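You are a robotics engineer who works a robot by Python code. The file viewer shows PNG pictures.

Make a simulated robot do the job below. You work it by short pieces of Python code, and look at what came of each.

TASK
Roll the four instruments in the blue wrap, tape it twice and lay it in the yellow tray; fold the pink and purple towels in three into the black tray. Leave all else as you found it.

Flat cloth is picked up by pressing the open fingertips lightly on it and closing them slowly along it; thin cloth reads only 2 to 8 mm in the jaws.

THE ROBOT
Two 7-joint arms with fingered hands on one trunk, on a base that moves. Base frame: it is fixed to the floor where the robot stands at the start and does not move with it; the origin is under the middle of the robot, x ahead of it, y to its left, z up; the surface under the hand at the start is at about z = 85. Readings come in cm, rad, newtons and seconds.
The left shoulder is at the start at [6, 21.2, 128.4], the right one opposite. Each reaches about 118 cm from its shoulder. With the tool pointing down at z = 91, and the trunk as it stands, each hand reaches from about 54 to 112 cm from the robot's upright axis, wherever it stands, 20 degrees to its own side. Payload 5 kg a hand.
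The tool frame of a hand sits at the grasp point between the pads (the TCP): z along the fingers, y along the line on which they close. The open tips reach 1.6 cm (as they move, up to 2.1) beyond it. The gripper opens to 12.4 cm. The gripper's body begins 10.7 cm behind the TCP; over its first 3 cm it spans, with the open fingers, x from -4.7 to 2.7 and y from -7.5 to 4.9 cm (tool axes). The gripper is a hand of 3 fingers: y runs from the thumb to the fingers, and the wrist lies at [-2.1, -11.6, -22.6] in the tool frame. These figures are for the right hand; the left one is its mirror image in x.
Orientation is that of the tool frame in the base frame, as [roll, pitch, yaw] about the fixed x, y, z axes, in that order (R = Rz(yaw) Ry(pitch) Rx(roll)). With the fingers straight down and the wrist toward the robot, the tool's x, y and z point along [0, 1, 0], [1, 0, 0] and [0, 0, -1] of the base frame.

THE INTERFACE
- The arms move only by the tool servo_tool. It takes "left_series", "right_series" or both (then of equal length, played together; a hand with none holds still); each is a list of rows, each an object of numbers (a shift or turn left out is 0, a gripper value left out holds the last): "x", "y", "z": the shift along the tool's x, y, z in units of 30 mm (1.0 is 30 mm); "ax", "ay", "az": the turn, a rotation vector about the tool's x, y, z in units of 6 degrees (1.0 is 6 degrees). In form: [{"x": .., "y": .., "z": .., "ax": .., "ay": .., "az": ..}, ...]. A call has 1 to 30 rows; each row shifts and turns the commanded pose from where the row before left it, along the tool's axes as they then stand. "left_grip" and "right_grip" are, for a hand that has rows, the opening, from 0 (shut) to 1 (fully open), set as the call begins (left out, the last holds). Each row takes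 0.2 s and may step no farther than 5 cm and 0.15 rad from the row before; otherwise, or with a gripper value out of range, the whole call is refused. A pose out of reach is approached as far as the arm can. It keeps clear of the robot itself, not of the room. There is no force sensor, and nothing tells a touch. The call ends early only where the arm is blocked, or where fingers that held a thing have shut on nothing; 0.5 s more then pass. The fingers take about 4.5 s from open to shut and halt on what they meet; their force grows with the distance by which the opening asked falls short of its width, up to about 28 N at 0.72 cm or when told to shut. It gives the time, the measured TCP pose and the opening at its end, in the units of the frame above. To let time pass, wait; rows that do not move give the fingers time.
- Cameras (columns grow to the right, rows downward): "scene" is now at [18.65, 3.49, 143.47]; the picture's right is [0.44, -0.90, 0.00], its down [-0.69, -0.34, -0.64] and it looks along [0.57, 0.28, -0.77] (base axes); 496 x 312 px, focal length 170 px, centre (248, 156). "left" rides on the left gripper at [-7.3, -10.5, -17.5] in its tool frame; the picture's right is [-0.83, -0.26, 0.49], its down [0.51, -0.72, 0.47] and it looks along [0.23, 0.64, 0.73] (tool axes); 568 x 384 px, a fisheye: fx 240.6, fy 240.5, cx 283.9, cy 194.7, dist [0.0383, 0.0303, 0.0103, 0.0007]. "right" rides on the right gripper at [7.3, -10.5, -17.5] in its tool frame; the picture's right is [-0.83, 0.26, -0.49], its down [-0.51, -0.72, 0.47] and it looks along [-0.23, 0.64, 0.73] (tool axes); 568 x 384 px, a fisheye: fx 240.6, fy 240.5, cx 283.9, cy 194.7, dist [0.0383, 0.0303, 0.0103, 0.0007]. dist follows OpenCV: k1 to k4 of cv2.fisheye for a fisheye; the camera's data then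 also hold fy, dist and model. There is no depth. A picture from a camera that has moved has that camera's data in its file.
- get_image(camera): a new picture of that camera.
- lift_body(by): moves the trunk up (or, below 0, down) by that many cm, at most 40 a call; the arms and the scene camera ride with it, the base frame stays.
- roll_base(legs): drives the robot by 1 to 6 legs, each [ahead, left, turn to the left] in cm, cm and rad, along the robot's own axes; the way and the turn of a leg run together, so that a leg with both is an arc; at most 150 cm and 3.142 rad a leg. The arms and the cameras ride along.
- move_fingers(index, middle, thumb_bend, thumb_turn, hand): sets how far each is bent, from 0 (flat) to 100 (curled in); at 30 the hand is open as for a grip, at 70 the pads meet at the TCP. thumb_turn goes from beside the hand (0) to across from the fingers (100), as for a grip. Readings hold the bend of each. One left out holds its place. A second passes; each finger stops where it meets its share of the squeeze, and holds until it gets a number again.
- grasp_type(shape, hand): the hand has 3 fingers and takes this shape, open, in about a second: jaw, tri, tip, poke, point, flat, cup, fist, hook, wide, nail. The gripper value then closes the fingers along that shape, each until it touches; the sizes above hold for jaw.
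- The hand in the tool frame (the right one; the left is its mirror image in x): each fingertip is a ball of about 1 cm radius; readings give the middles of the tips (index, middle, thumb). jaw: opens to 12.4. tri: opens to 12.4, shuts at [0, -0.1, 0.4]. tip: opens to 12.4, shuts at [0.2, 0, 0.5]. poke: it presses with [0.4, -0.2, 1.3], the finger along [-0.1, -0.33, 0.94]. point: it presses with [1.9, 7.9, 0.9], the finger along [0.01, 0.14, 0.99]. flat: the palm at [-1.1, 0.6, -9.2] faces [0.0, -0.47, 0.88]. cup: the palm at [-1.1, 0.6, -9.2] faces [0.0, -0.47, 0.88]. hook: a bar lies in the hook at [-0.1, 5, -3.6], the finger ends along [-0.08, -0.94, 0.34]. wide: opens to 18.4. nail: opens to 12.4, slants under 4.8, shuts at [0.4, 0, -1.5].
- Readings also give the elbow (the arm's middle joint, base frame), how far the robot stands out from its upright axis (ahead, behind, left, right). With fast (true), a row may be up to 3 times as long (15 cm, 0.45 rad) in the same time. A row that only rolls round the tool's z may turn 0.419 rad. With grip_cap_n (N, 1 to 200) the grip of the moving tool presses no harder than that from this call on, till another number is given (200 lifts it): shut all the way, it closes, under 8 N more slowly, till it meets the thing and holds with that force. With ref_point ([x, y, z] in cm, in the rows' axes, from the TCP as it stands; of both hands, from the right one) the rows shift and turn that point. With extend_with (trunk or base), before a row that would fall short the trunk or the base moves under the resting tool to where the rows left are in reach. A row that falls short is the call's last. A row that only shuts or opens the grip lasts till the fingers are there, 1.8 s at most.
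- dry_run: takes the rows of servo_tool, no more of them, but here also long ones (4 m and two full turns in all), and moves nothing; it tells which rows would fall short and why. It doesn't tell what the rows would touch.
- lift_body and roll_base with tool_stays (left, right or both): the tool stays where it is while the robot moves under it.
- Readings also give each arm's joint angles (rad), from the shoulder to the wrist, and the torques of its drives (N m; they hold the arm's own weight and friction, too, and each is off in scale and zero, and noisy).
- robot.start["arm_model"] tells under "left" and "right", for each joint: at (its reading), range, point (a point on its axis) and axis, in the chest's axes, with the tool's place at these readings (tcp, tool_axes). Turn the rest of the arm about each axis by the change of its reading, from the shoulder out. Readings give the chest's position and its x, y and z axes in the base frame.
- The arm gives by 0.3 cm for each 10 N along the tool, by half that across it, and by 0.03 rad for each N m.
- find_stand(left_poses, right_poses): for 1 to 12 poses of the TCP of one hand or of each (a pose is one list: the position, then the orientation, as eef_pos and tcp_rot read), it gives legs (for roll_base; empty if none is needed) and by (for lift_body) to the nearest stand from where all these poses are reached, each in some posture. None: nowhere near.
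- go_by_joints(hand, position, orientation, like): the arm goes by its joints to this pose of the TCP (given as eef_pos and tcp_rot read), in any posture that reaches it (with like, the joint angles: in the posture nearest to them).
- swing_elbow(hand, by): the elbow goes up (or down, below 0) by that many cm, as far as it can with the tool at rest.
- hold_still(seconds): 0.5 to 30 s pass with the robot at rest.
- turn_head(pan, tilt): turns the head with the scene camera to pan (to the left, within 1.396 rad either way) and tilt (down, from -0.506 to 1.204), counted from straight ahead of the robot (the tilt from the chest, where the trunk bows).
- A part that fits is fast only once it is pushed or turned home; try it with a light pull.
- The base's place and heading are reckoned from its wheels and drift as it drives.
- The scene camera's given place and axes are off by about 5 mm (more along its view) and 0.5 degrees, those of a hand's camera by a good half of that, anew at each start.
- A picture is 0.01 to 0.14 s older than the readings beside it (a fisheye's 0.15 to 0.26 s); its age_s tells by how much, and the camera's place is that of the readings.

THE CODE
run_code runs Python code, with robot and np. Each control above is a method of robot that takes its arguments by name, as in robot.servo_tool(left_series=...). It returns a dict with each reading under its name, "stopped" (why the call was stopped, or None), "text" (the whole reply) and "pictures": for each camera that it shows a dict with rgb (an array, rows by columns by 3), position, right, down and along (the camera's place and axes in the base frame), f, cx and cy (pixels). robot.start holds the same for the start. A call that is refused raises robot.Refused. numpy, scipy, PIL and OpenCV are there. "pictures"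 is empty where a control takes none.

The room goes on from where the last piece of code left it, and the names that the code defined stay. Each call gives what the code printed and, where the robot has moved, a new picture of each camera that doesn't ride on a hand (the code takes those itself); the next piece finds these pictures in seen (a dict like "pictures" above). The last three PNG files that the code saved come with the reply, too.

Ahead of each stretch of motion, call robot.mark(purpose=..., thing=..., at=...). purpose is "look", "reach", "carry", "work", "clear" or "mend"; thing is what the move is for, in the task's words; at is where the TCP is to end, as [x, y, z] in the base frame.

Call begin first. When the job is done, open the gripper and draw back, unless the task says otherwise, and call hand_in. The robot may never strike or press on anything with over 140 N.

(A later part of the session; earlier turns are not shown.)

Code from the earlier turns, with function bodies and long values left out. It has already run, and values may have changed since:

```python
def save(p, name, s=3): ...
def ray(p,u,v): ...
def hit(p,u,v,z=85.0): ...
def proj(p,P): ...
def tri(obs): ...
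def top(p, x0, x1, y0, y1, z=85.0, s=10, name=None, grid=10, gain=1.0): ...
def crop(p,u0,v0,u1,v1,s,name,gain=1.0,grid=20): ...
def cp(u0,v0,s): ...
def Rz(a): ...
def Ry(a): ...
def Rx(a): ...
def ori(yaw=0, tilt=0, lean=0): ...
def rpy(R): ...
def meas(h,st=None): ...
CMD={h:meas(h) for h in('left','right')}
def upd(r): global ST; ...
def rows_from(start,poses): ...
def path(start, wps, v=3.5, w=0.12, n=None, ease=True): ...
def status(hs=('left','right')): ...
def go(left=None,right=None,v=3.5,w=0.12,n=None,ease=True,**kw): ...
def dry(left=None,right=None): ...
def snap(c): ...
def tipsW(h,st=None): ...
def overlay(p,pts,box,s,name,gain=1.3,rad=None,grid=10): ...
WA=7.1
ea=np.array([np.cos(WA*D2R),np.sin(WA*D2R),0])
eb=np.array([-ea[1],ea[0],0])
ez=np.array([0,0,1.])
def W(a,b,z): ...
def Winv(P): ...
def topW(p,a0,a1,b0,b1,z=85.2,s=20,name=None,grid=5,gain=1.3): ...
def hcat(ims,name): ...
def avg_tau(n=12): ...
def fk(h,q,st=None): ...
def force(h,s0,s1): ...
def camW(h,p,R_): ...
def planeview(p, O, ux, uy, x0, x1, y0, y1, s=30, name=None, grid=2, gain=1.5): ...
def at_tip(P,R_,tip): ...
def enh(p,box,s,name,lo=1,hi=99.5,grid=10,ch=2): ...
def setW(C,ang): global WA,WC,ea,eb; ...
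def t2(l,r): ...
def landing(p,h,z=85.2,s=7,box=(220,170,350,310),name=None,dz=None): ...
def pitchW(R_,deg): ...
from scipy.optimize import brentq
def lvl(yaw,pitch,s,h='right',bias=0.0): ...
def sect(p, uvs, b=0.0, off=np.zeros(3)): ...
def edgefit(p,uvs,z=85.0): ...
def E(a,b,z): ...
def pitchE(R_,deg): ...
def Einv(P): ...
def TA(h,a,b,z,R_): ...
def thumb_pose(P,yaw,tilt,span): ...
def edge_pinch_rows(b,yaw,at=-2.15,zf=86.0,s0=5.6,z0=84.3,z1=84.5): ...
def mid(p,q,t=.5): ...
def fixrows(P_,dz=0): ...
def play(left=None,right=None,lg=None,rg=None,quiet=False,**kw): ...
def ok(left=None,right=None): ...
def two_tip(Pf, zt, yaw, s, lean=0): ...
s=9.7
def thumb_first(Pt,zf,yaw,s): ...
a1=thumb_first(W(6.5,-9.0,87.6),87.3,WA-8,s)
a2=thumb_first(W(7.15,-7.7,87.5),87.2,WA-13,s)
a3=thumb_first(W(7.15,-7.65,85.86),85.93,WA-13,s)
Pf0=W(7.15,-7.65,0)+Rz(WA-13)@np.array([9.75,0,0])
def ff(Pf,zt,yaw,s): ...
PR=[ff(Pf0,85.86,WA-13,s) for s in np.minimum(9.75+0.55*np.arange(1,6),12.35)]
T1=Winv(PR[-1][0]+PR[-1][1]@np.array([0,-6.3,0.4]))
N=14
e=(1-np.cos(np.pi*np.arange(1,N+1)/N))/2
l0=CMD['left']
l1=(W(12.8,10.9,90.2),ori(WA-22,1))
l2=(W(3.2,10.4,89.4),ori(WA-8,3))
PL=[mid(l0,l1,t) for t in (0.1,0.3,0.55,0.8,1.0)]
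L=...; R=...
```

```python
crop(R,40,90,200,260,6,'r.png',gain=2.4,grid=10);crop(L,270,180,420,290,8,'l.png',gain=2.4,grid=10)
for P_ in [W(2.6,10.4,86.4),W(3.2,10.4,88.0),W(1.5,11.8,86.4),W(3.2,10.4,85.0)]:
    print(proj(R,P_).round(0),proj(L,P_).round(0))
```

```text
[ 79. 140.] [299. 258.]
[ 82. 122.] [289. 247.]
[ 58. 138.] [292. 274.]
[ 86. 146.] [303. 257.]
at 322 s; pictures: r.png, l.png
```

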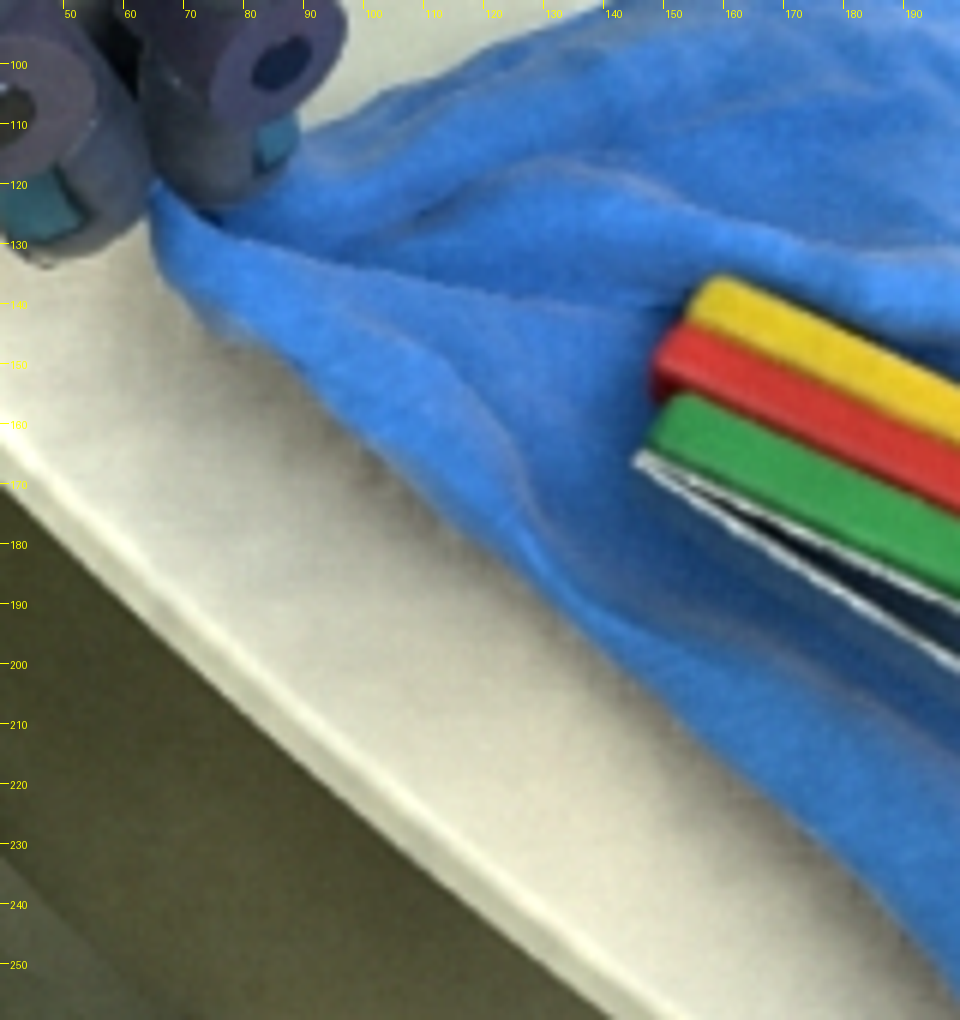

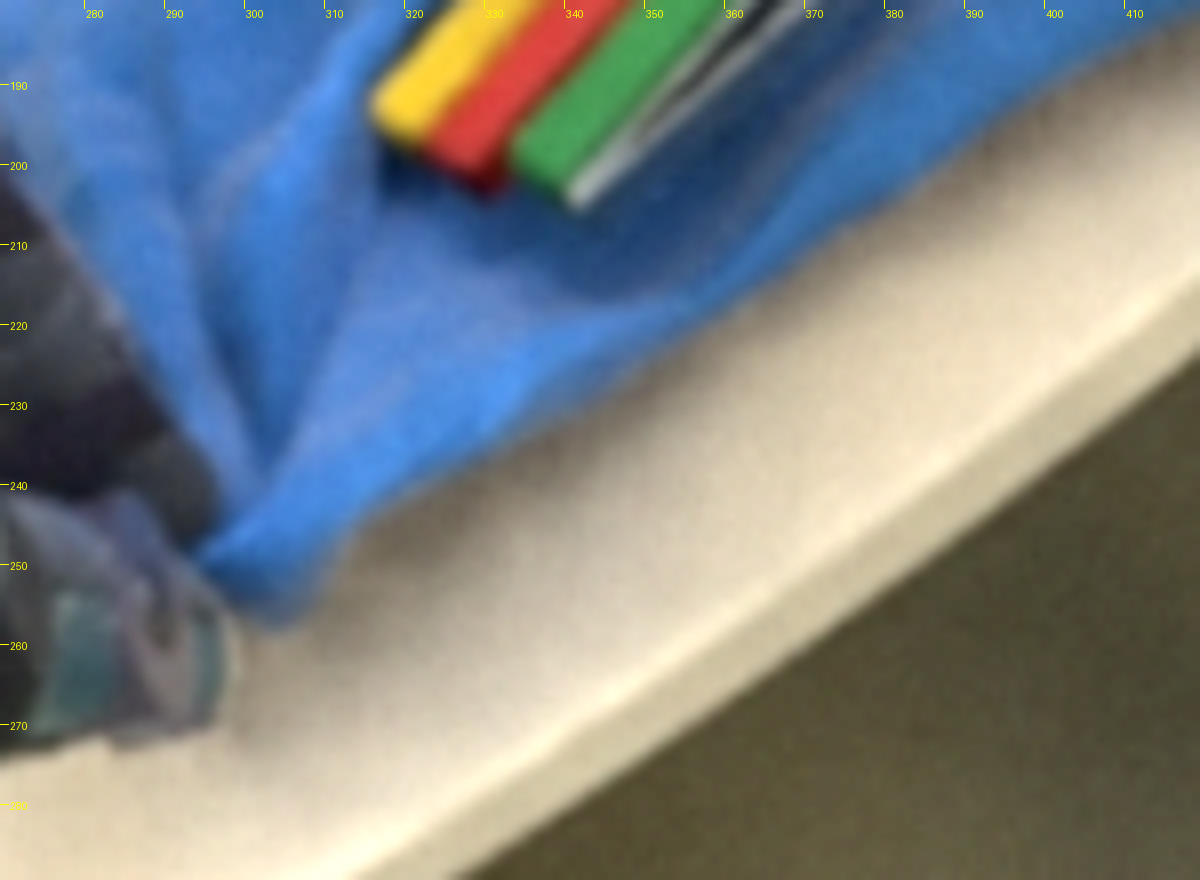

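```python
print(t2((303,258),(76,145)))
Q=ori(WA-8,3)
robot.mark(purpose='work',thing='blue wrap, lay the left corner flat',at=list(W(5.5,10.6,86.5)))
go(left=[(W(3.5,10.5,88.4),Q),(W(4.6,10.6,87.3),Q),(W(5.5,10.6,86.5),ori(WA-8,5))],v=0.8)
print([Winv(t).round(2) for t in tipsW('left')])
L=snap('left');R=snap('right')
crop(R,40,90,200,260,6,'r.png',gain=2.4,grid=10);landing(L,'left',85.1,8,(260,190,400,310),'l.png')
```

```text
(array([ 2.11, 10.02, 86.6 ]), array([0.1, 0.1]))
left t 323.8 pos [55.01  5.44 86.74] err [-0.16  0.14  0.24] rot err [0.1 0.1 0.4] w 0.0 tips [[-0.48, 0.49, 0.49], [1.56, 0.08, 0.39], [0.2, -1.21, 0.5]] 
   q [1.606, 0.749, -1.733, 2.325, 0.363, -1.539, 1.691] tau [28.16, 3.53, 11.94, 4.45, -0.89, 0.07, 0.27] elbow [40.79, 51.11, 114.49] bend [68.0, 72.0, 70.0, 100.0]
[array([ 5.82, 10.22, 86.29]), array([ 5.68, 12.3 , 86.36]), array([ 4.23, 11.12, 86.14])]
at 324 s; pictures: scene, r.png, tmp.png, l.png
```

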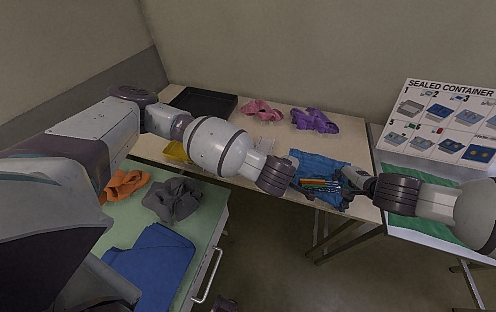

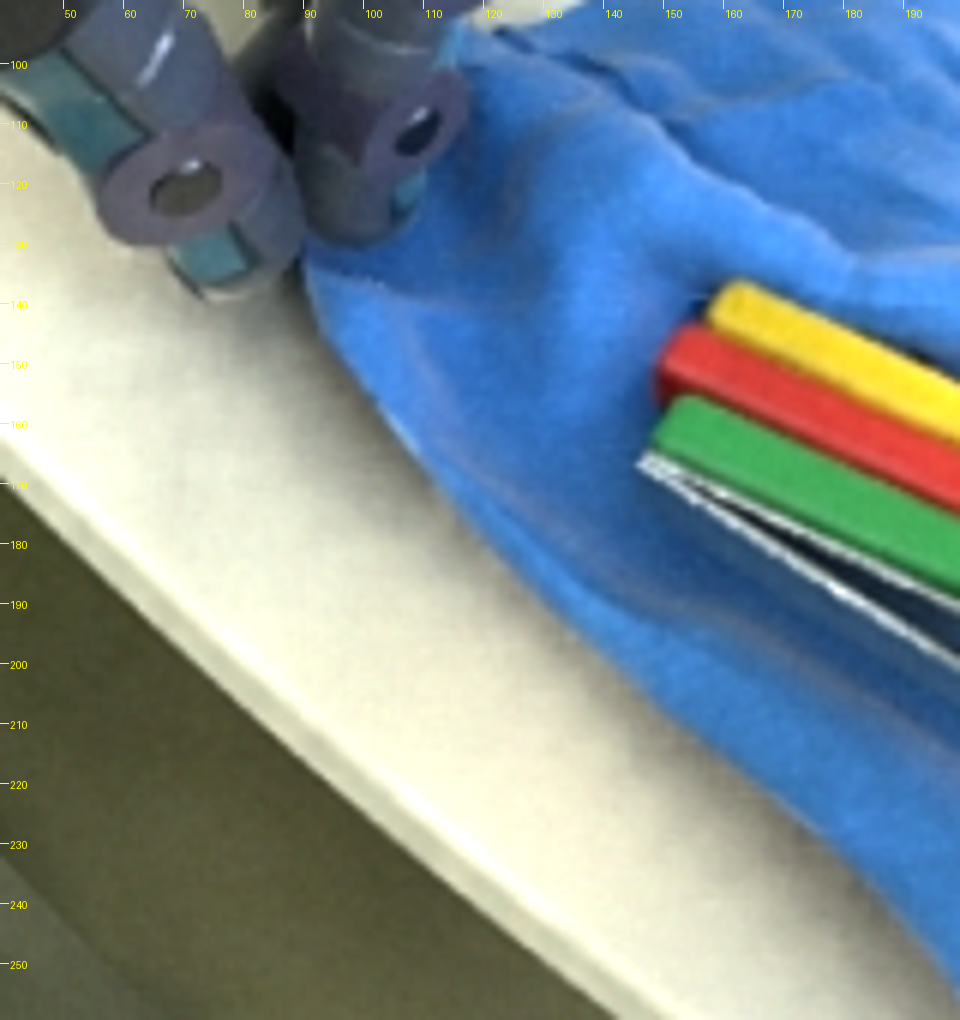

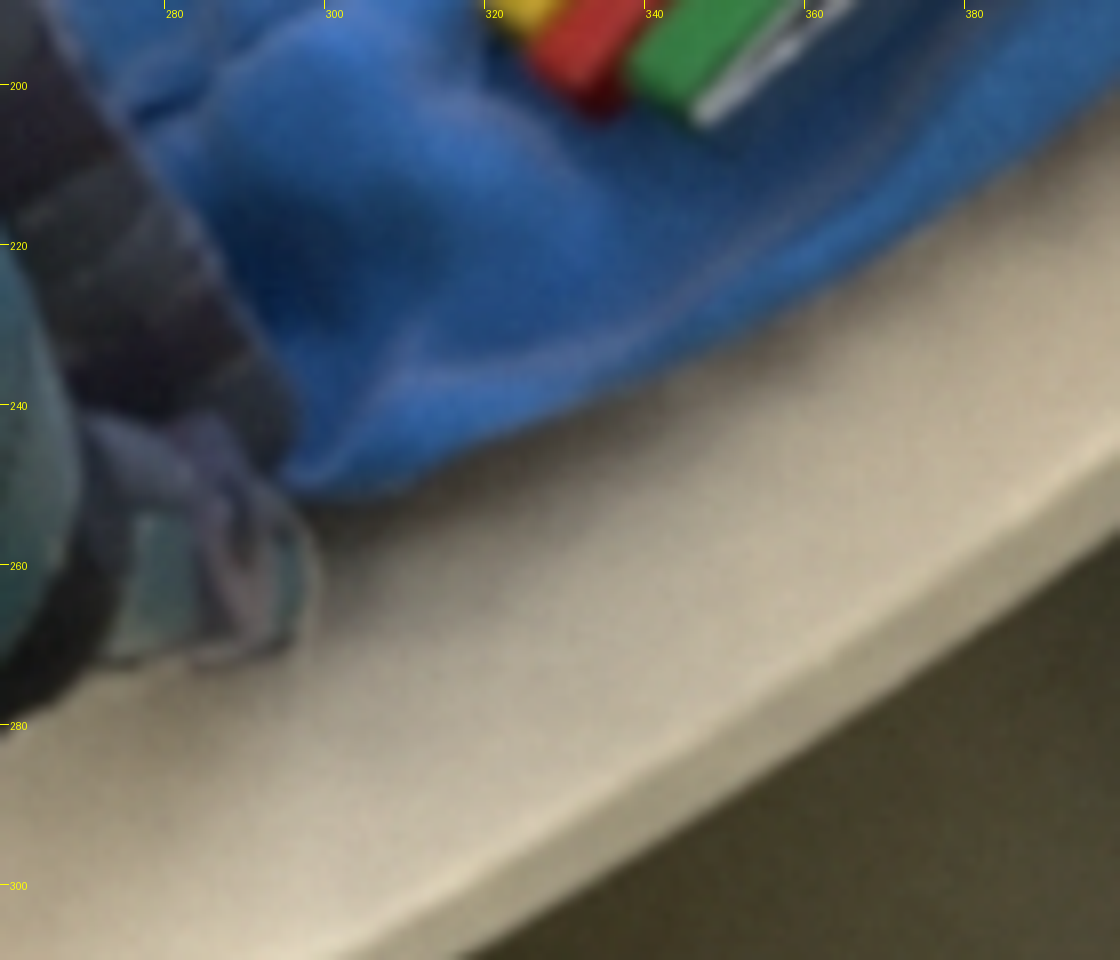

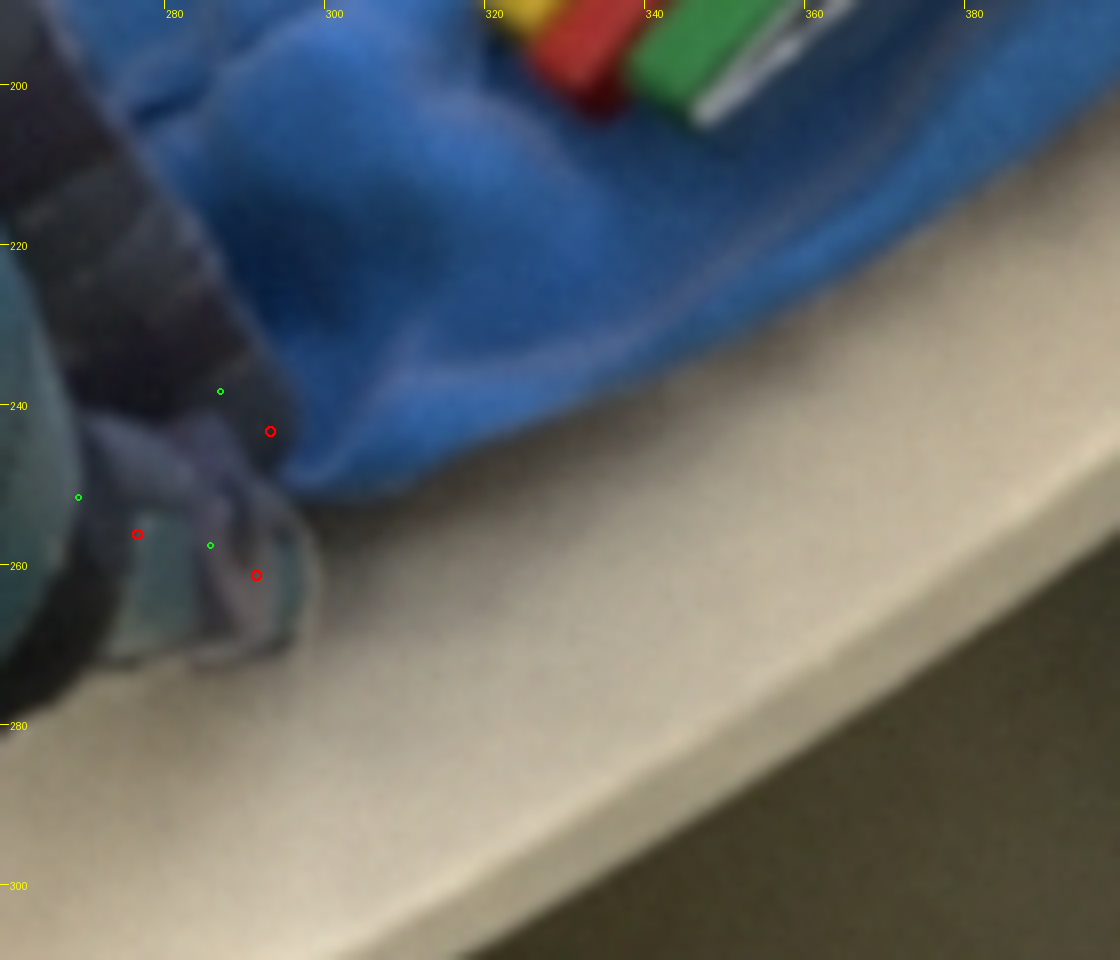

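```python
Q=ori(WA-8,-25)
w=[(W(4.8,10.4,89),ori(WA-8,-10)),(W(4.8,10.0,91.2),Q)]
robot.mark(purpose='mend',thing='blue wrap, hem at the left corner',at=list(w[-1][0]))
if ok(left=w): go(left=w,v=1.2)
L=snap('left');R=snap('right')
crop(R,30,60,200,260,5,'r.png',gain=2.4,grid=10);crop(L,260,190,420,330,7,'l.png',gain=2.4,grid=10)
S=snap('scene');crop(S,265,150,365,220,11,'s.png',gain=1.6,grid=10)
```

```text
left t 325.6 pos [54.49  4.68 91.25] err [-0.08  0.08  0.05] rot err [-0.   0.3  0.4] w 0.0 tips [[-0.48, 0.49, 0.49], [1.56, 0.08, 0.39], [0.16, -1.04, 0.57]] 
   q [1.714, 0.716, -1.552, 2.128, 1.122, -1.518, 1.436] tau [34.05, 2.38, 16.11, 2.33, -0.39, -0.03, 0.02] elbow [43.21, 49.79, 118.5] bend [68.0, 71.0, 70.0, 100.0]
at 326 s; pictures: scene, r.png, l.png, s.png
```

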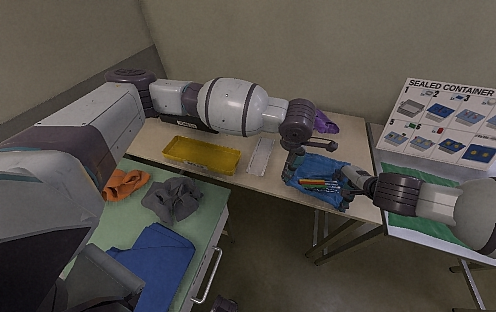

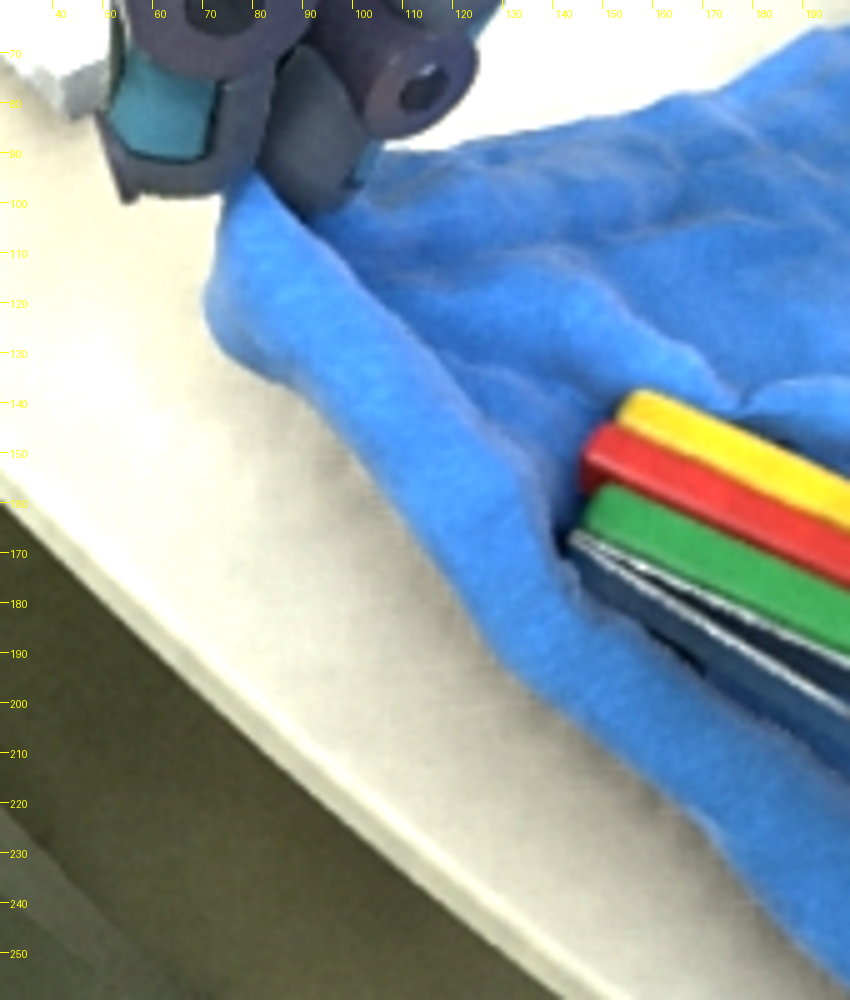

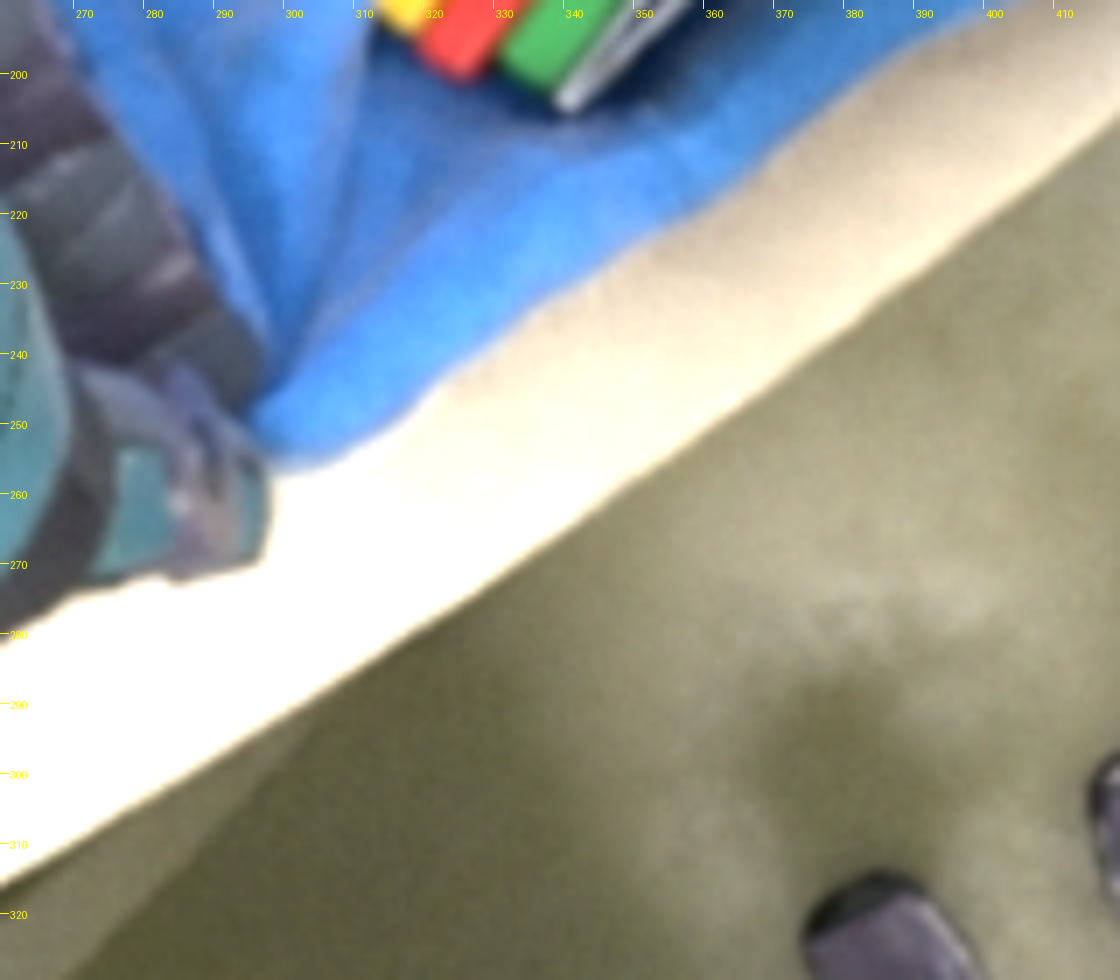

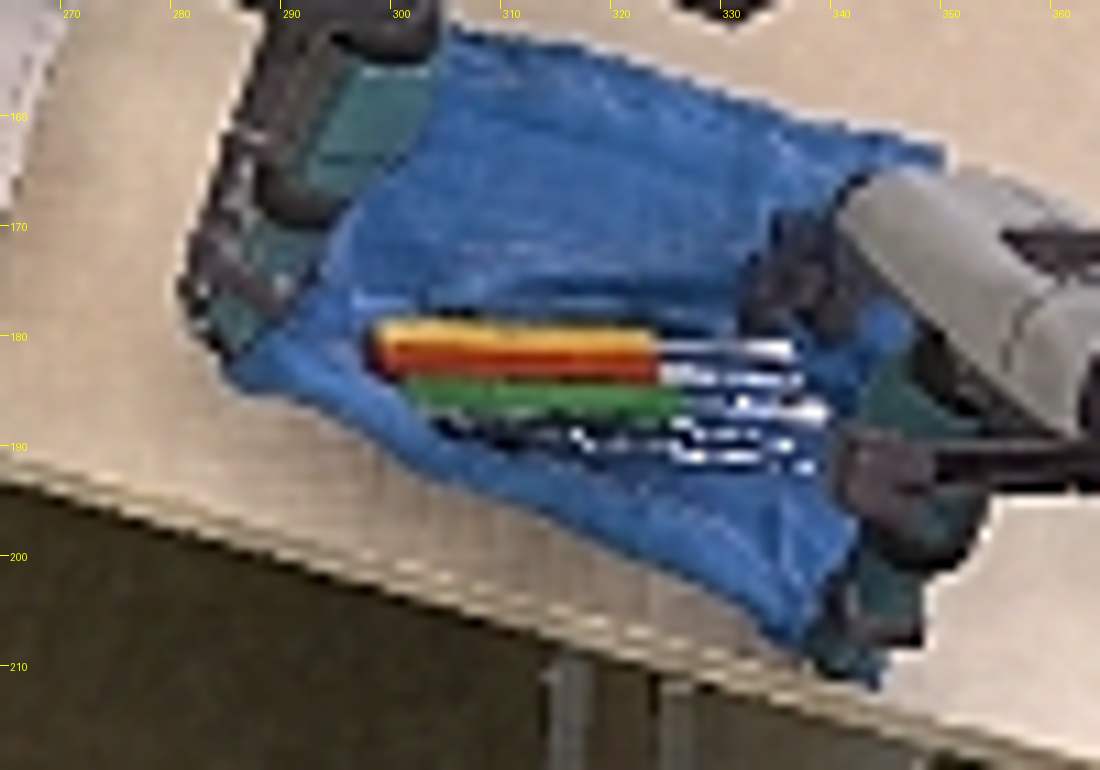

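```python
for l,r in [((300,257),(75,130)),((298,257),(71,120)),((315,250),(88,137)),((360,218),(128,190))]:print(t2(l,r))
print([Winv(t).round(2) for t in tipsW('left')])
planeview(R,W(3.3,0,0),-eb,-ez,-15,3,-93,-84,50,'r.png',grid=1,gain=2.2)
planeview(S,W(4.5,0,0),-eb,-ez,-15,3,-93,-84,50,'s.png',grid=1,gain=1.6);0
```

```text
(array([ 2.84, 10.82, 87.04]), array([0.22, 0.22]))
(array([ 2.77, 10.67, 88.36]), array([0.36, 0.36]))
(array([ 2.57,  8.76, 88.07]), array([0.12, 0.12]))
(array([ 2.28,  3.59, 86.53]), array([0.46, 0.46]))
[array([ 4.9 ,  9.58, 90.6 ]), array([ 4.85, 11.65, 90.86]), array([ 3.58, 10.41, 91.18])]
at 326 s; pictures: r.png, s.png
```

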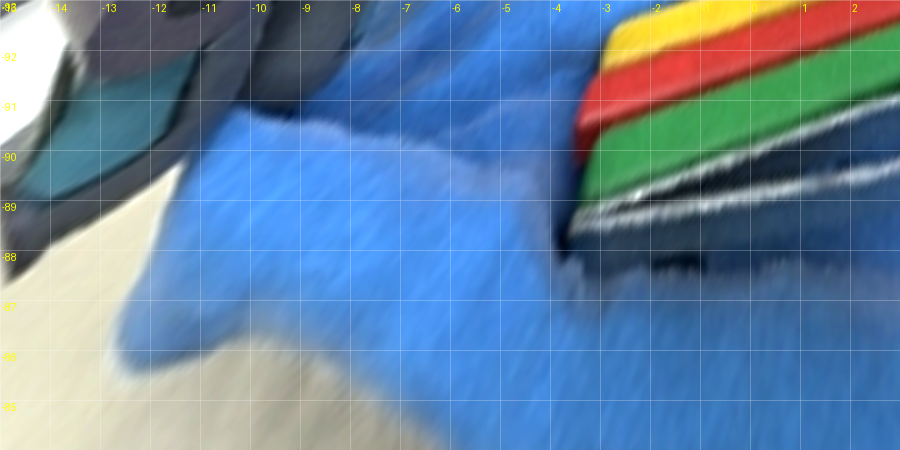

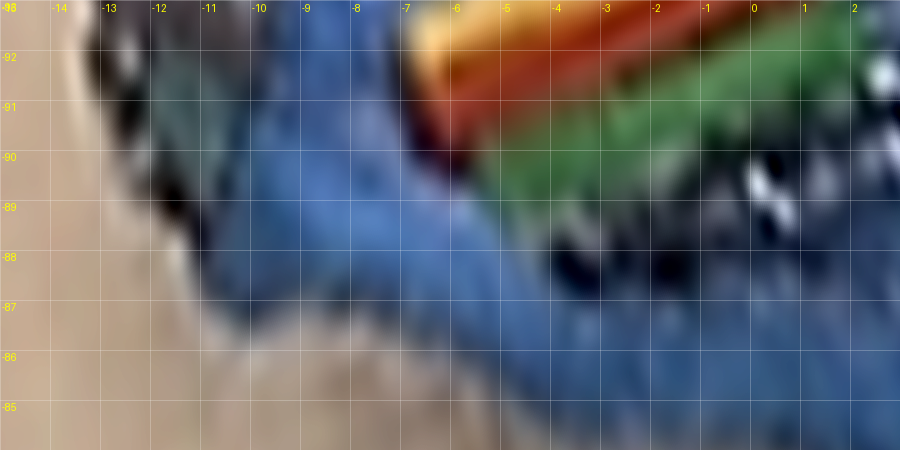

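```python
w=[(W(4.8,10.2,89.3),Q),(W(5.9,10.3,88.0),Q),(W(6.8,10.4,87.1),ori(WA-8,-18))]
robot.mark(purpose='mend',thing='blue wrap, hem at the left corner',at=list(w[-1][0]))
go(left=w,v=0.9)
print([Winv(t).round(2) for t in tipsW('left')])
L=snap('left');R=snap('right')
crop(R,30,60,200,260,5,'r.png',gain=2.4,grid=10);landing(L,'left',85.1,7,(260,190,420,330),'l.png')
```

```text
left t 327.9 pos [56.43  5.41 87.21] err [-0.06  0.12  0.11] rot err [ 0.  -0.1  0.4] w 0.0 tips [[-0.48, 0.49, 0.49], [1.56, 0.08, 0.39], [0.22, -1.22, 0.43]] 
   q [1.667, 0.73, -1.606, 2.131, 0.92, -1.452, 1.466] tau [32.93, 2.75, 16.32, 3.52, -0.66, 0.05, 0.29] elbow [42.3, 50.41, 116.79] bend [68.0, 71.0, 70.0, 100.0]
[array([ 7.01, 10.01, 86.59]), array([ 6.92, 12.08, 86.81]), array([ 5.51, 10.92, 87.18])]
at 328 s; pictures: scene, r.png, tmp.png, l.png
```

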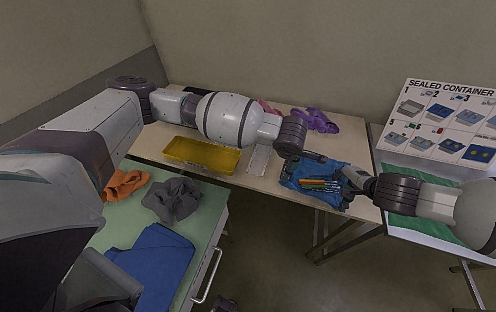

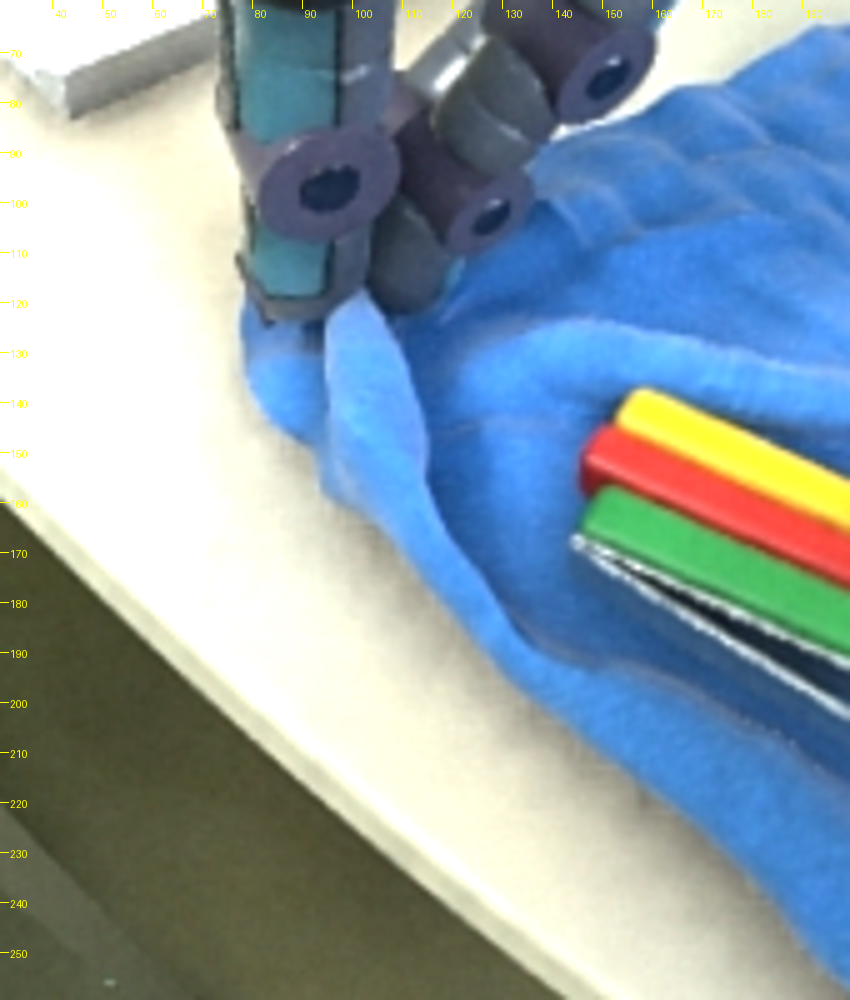

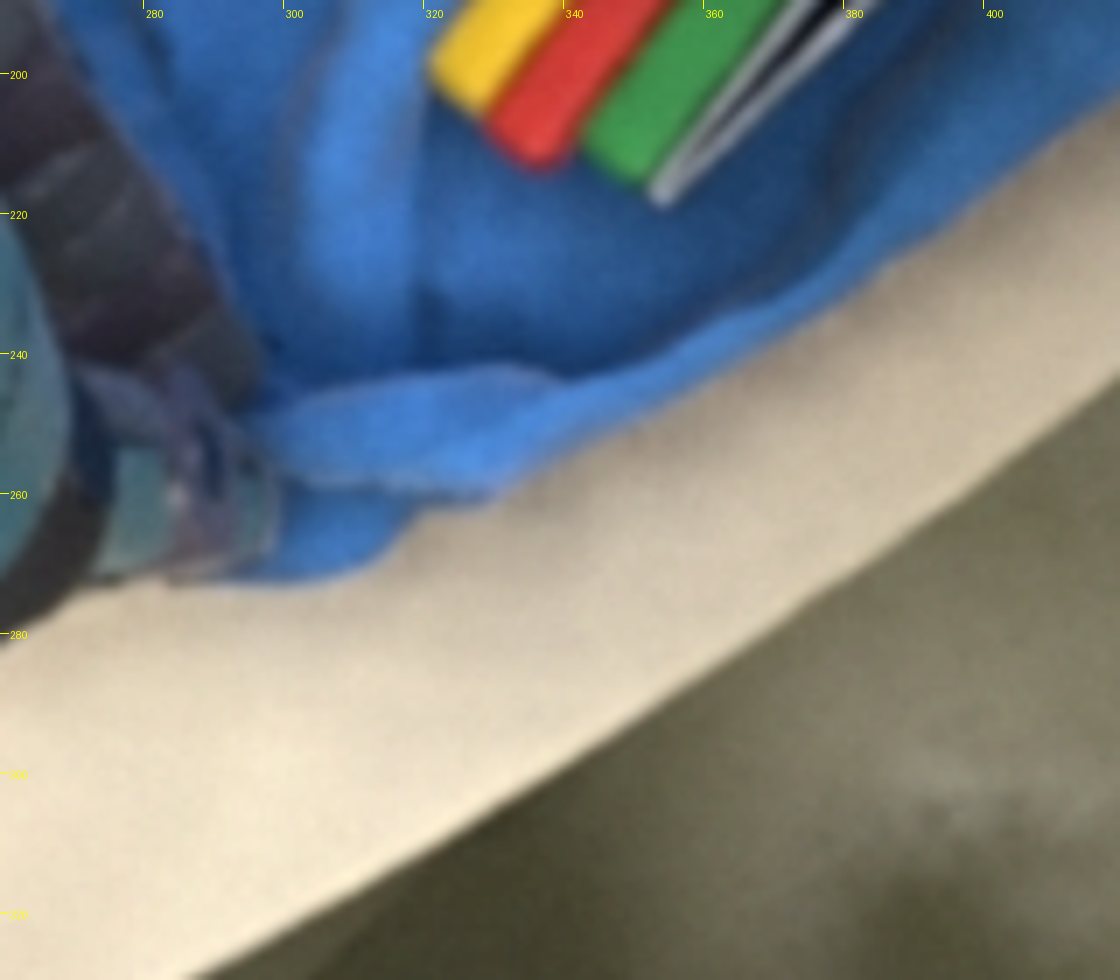

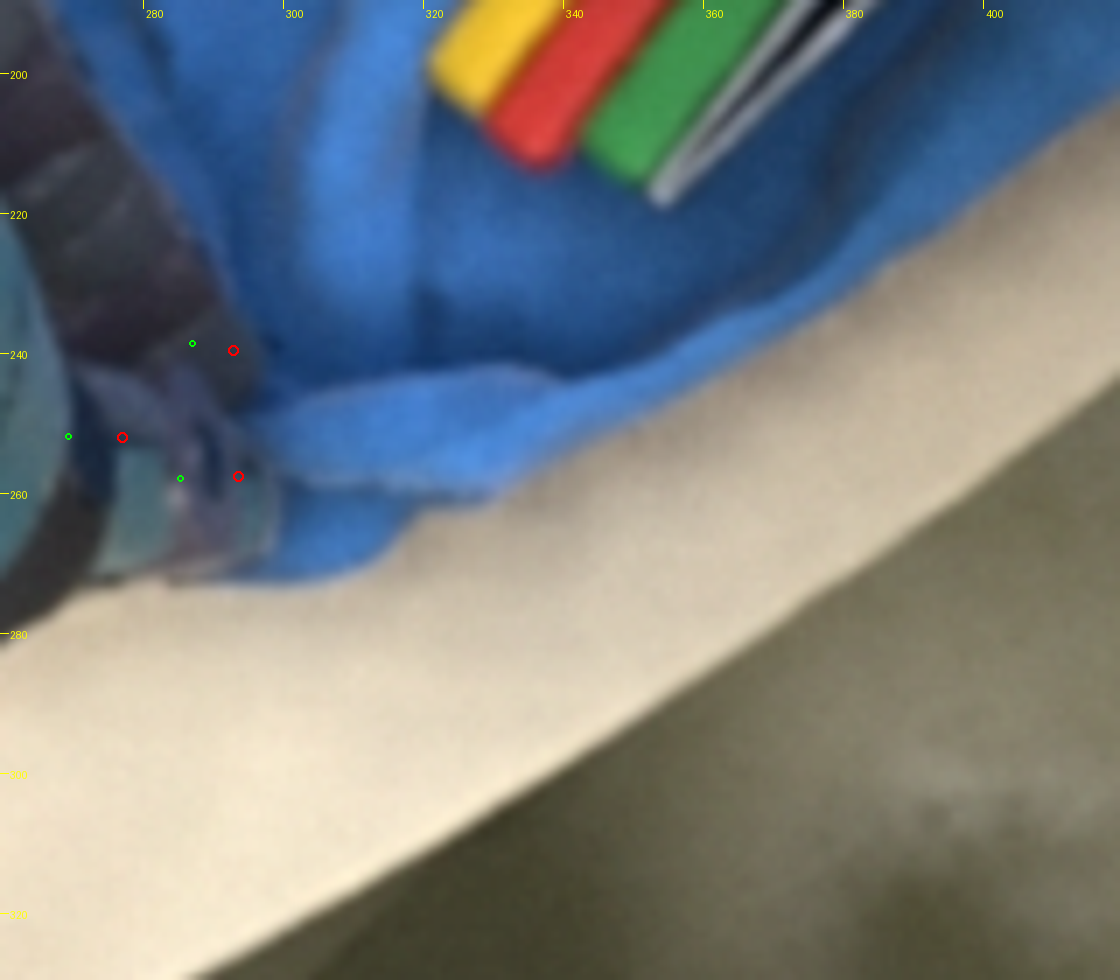

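```python
print(Winv(hit(L,300,273,85.3)).round(1),Winv(hit(L,312,269,85.3)).round(1),Winv(hit(R,79,135,85.3)).round(1))
PL=[]
ys=[1.35,1.6,1.85,2.1,2.4,2.6];T=[(5.3,10.9,87.1),(5.1,10.9,86.9),(4.9,10.9,86.6),(4.8,10.9,86.3),(4.8,10.9,86.05),(4.7,10.9,85.97)];tl=[-13,-7,-1,5,10,14]
for y,t_,a in zip(ys,T,tl):PL.append(at_tip(W(*t_),ori(WA-8,a),[0.05,-y,0.35]))
N=9
for t in (1-np.cos(np.pi*np.arange(1,N+1)/N))/2:
    PL.append(at_tip(W(4.7-4.2*t,10.9+0.7*t,85.97),ori(WA-8-4*t,14+4*t),[0.05,-2.6,0.3]))
robot.mark(purpose='mend',thing='blue wrap, hem at the left corner',at=list(PL[-1][0]))
if ok(PL): play(PL,lg=0.25)
print([Winv(t).round(2) for t in tipsW('left')])
L=snap('left');R=snap('right')
hcat([topW(L,-5,30,-20,20,85.4,18,gain=1.6),topW(R,-5,30,-20,20,85.4,18,gain=1.6)],'t.png')
crop(R,10,60,200,260,5,'r.png',gain=2.4,grid=10);crop(L,250,170,420,320,7,'l.png',gain=2.2)
```

```text
[ 3.9 11.1 85.3] [ 3.6  9.9 85.3] [ 3.4 11.7 85.3]
left t 331.4 pos [52.4   5.43 87.39] err [-0.05  0.08  0.33] rot err [-0.2 -0.1  0.4] w 3.26 tips [[-0.84, 2.54, 0.55], [1.61, 2.49, 0.47], [-0.01, -2.72, 0.27]] 
   q [1.55, 0.771, -1.841, 2.431, -0.014, -1.597, 1.735] tau [25.18, 3.6, 10.25, 7.68, -0.54, -0.11, 0.12] elbow [39.12, 52.09, 112.39] bend [60.0, 60.0, 59.0, 100.0]
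[array([ 5.14,  9.8 , 87.66]), array([ 5.56, 12.22, 87.71]), array([ 0.32, 11.63, 86.29])]
at 331 s; pictures: scene, t.png, r.png, l.png
```

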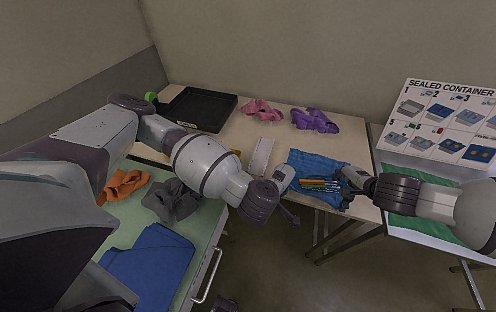

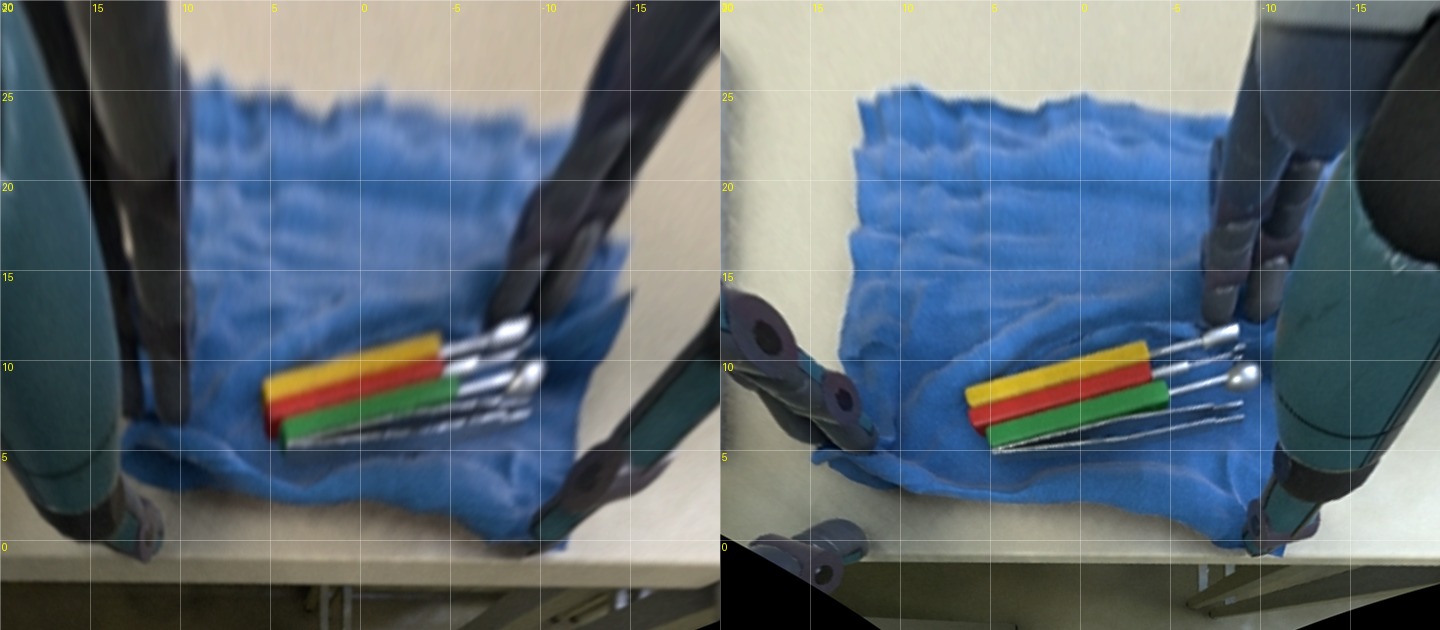

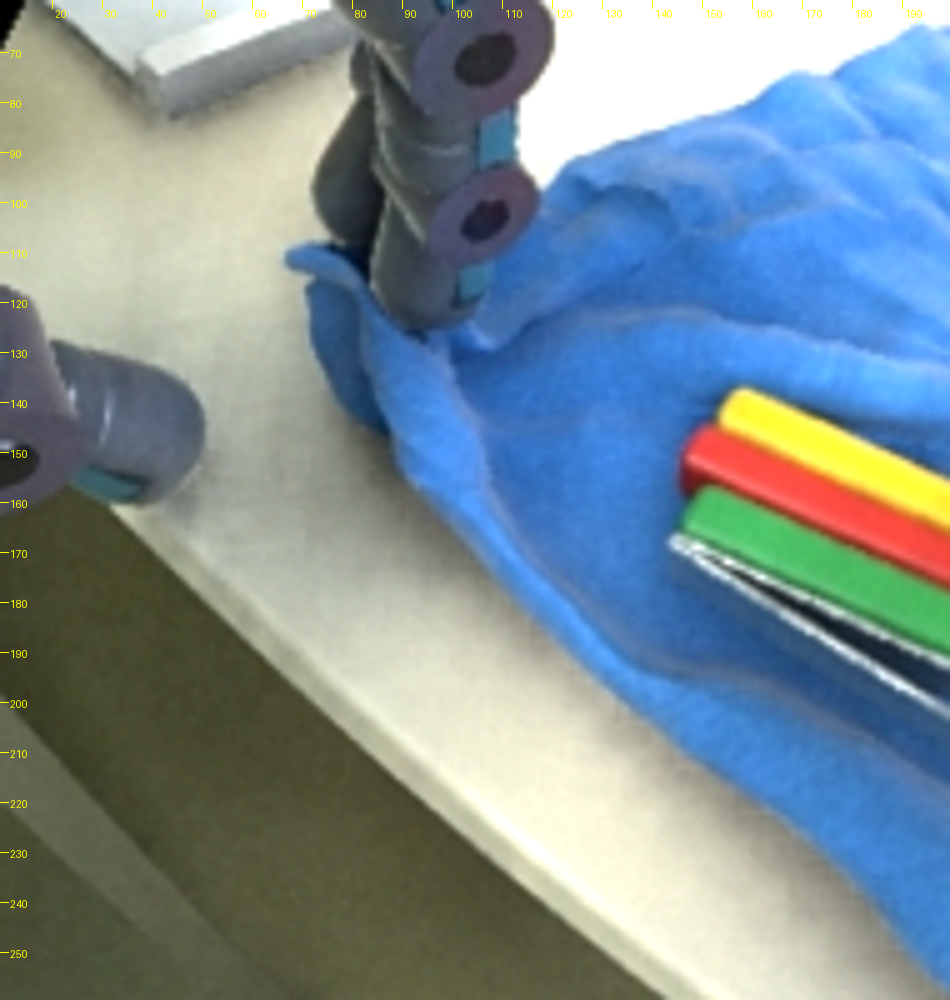

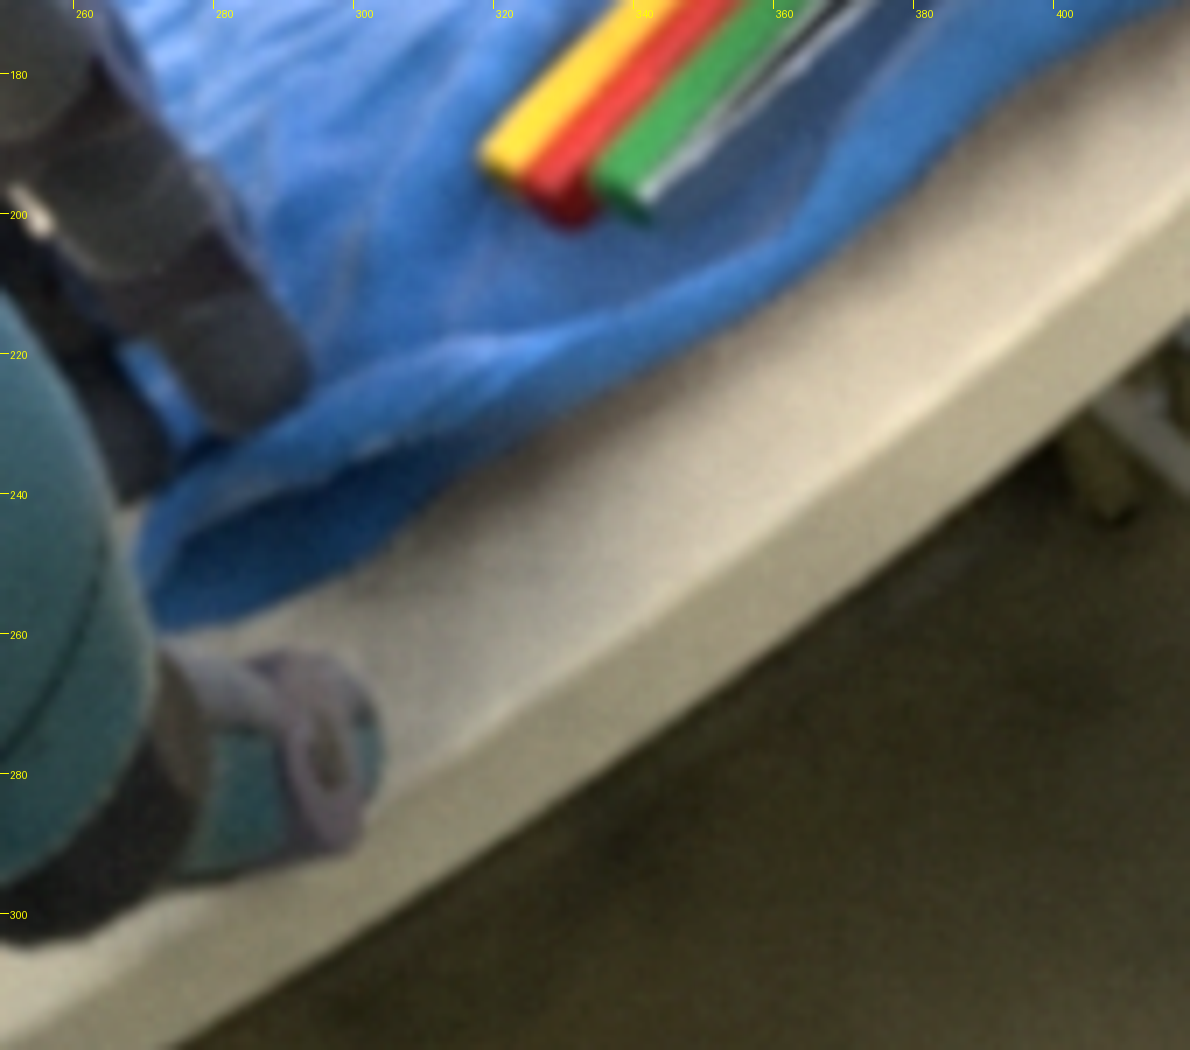

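```python
def FA(a,b,z,R_,h='left',s=5.15): # index tip centre at given W point
    return at_tip(W(a,b,z),R_,[-0.8 if h=='left' else 0.86,s/2,0.5])
Q=ori(WA-8,-8)
w=[(CMD['left'][0]+ea*0.6+[0,0,2.0],ori(WA-10,10)),FA(3.3,10.2,89.2,Q)]
robot.mark(purpose='mend',thing='blue wrap, hem at the left corner',at=list(w[-1][0]))
if ok(left=w): go(left=w,v=1.5)
L=snap('left');R=snap('right')
crop(R,10,60,200,260,5,'r.png',gain=2.4,grid=10);landing(L,'left',85.2,8,(230,170,380,300),'l.png')
```

```text
left t 333.2 pos [50.46  5.42 90.2 ] err [-0.11  0.07  0.15] rot err [-0.   0.1  0.1] w 3.2 tips [[-0.84, 2.54, 0.55], [1.61, 2.49, 0.47], [-0.01, -2.59, 0.26]] 
   q [1.66, 0.764, -1.635, 2.375, 0.709, -1.576, 1.641] tau [28.72, 2.18, 15.2, 5.34, -1.09, 0.02, 0.29] elbow [41.2, 51.69, 116.71] bend [60.0, 60.0, 59.0, 100.0]
at 334 s; pictures: scene, r.png, tmp.png, l.png
```

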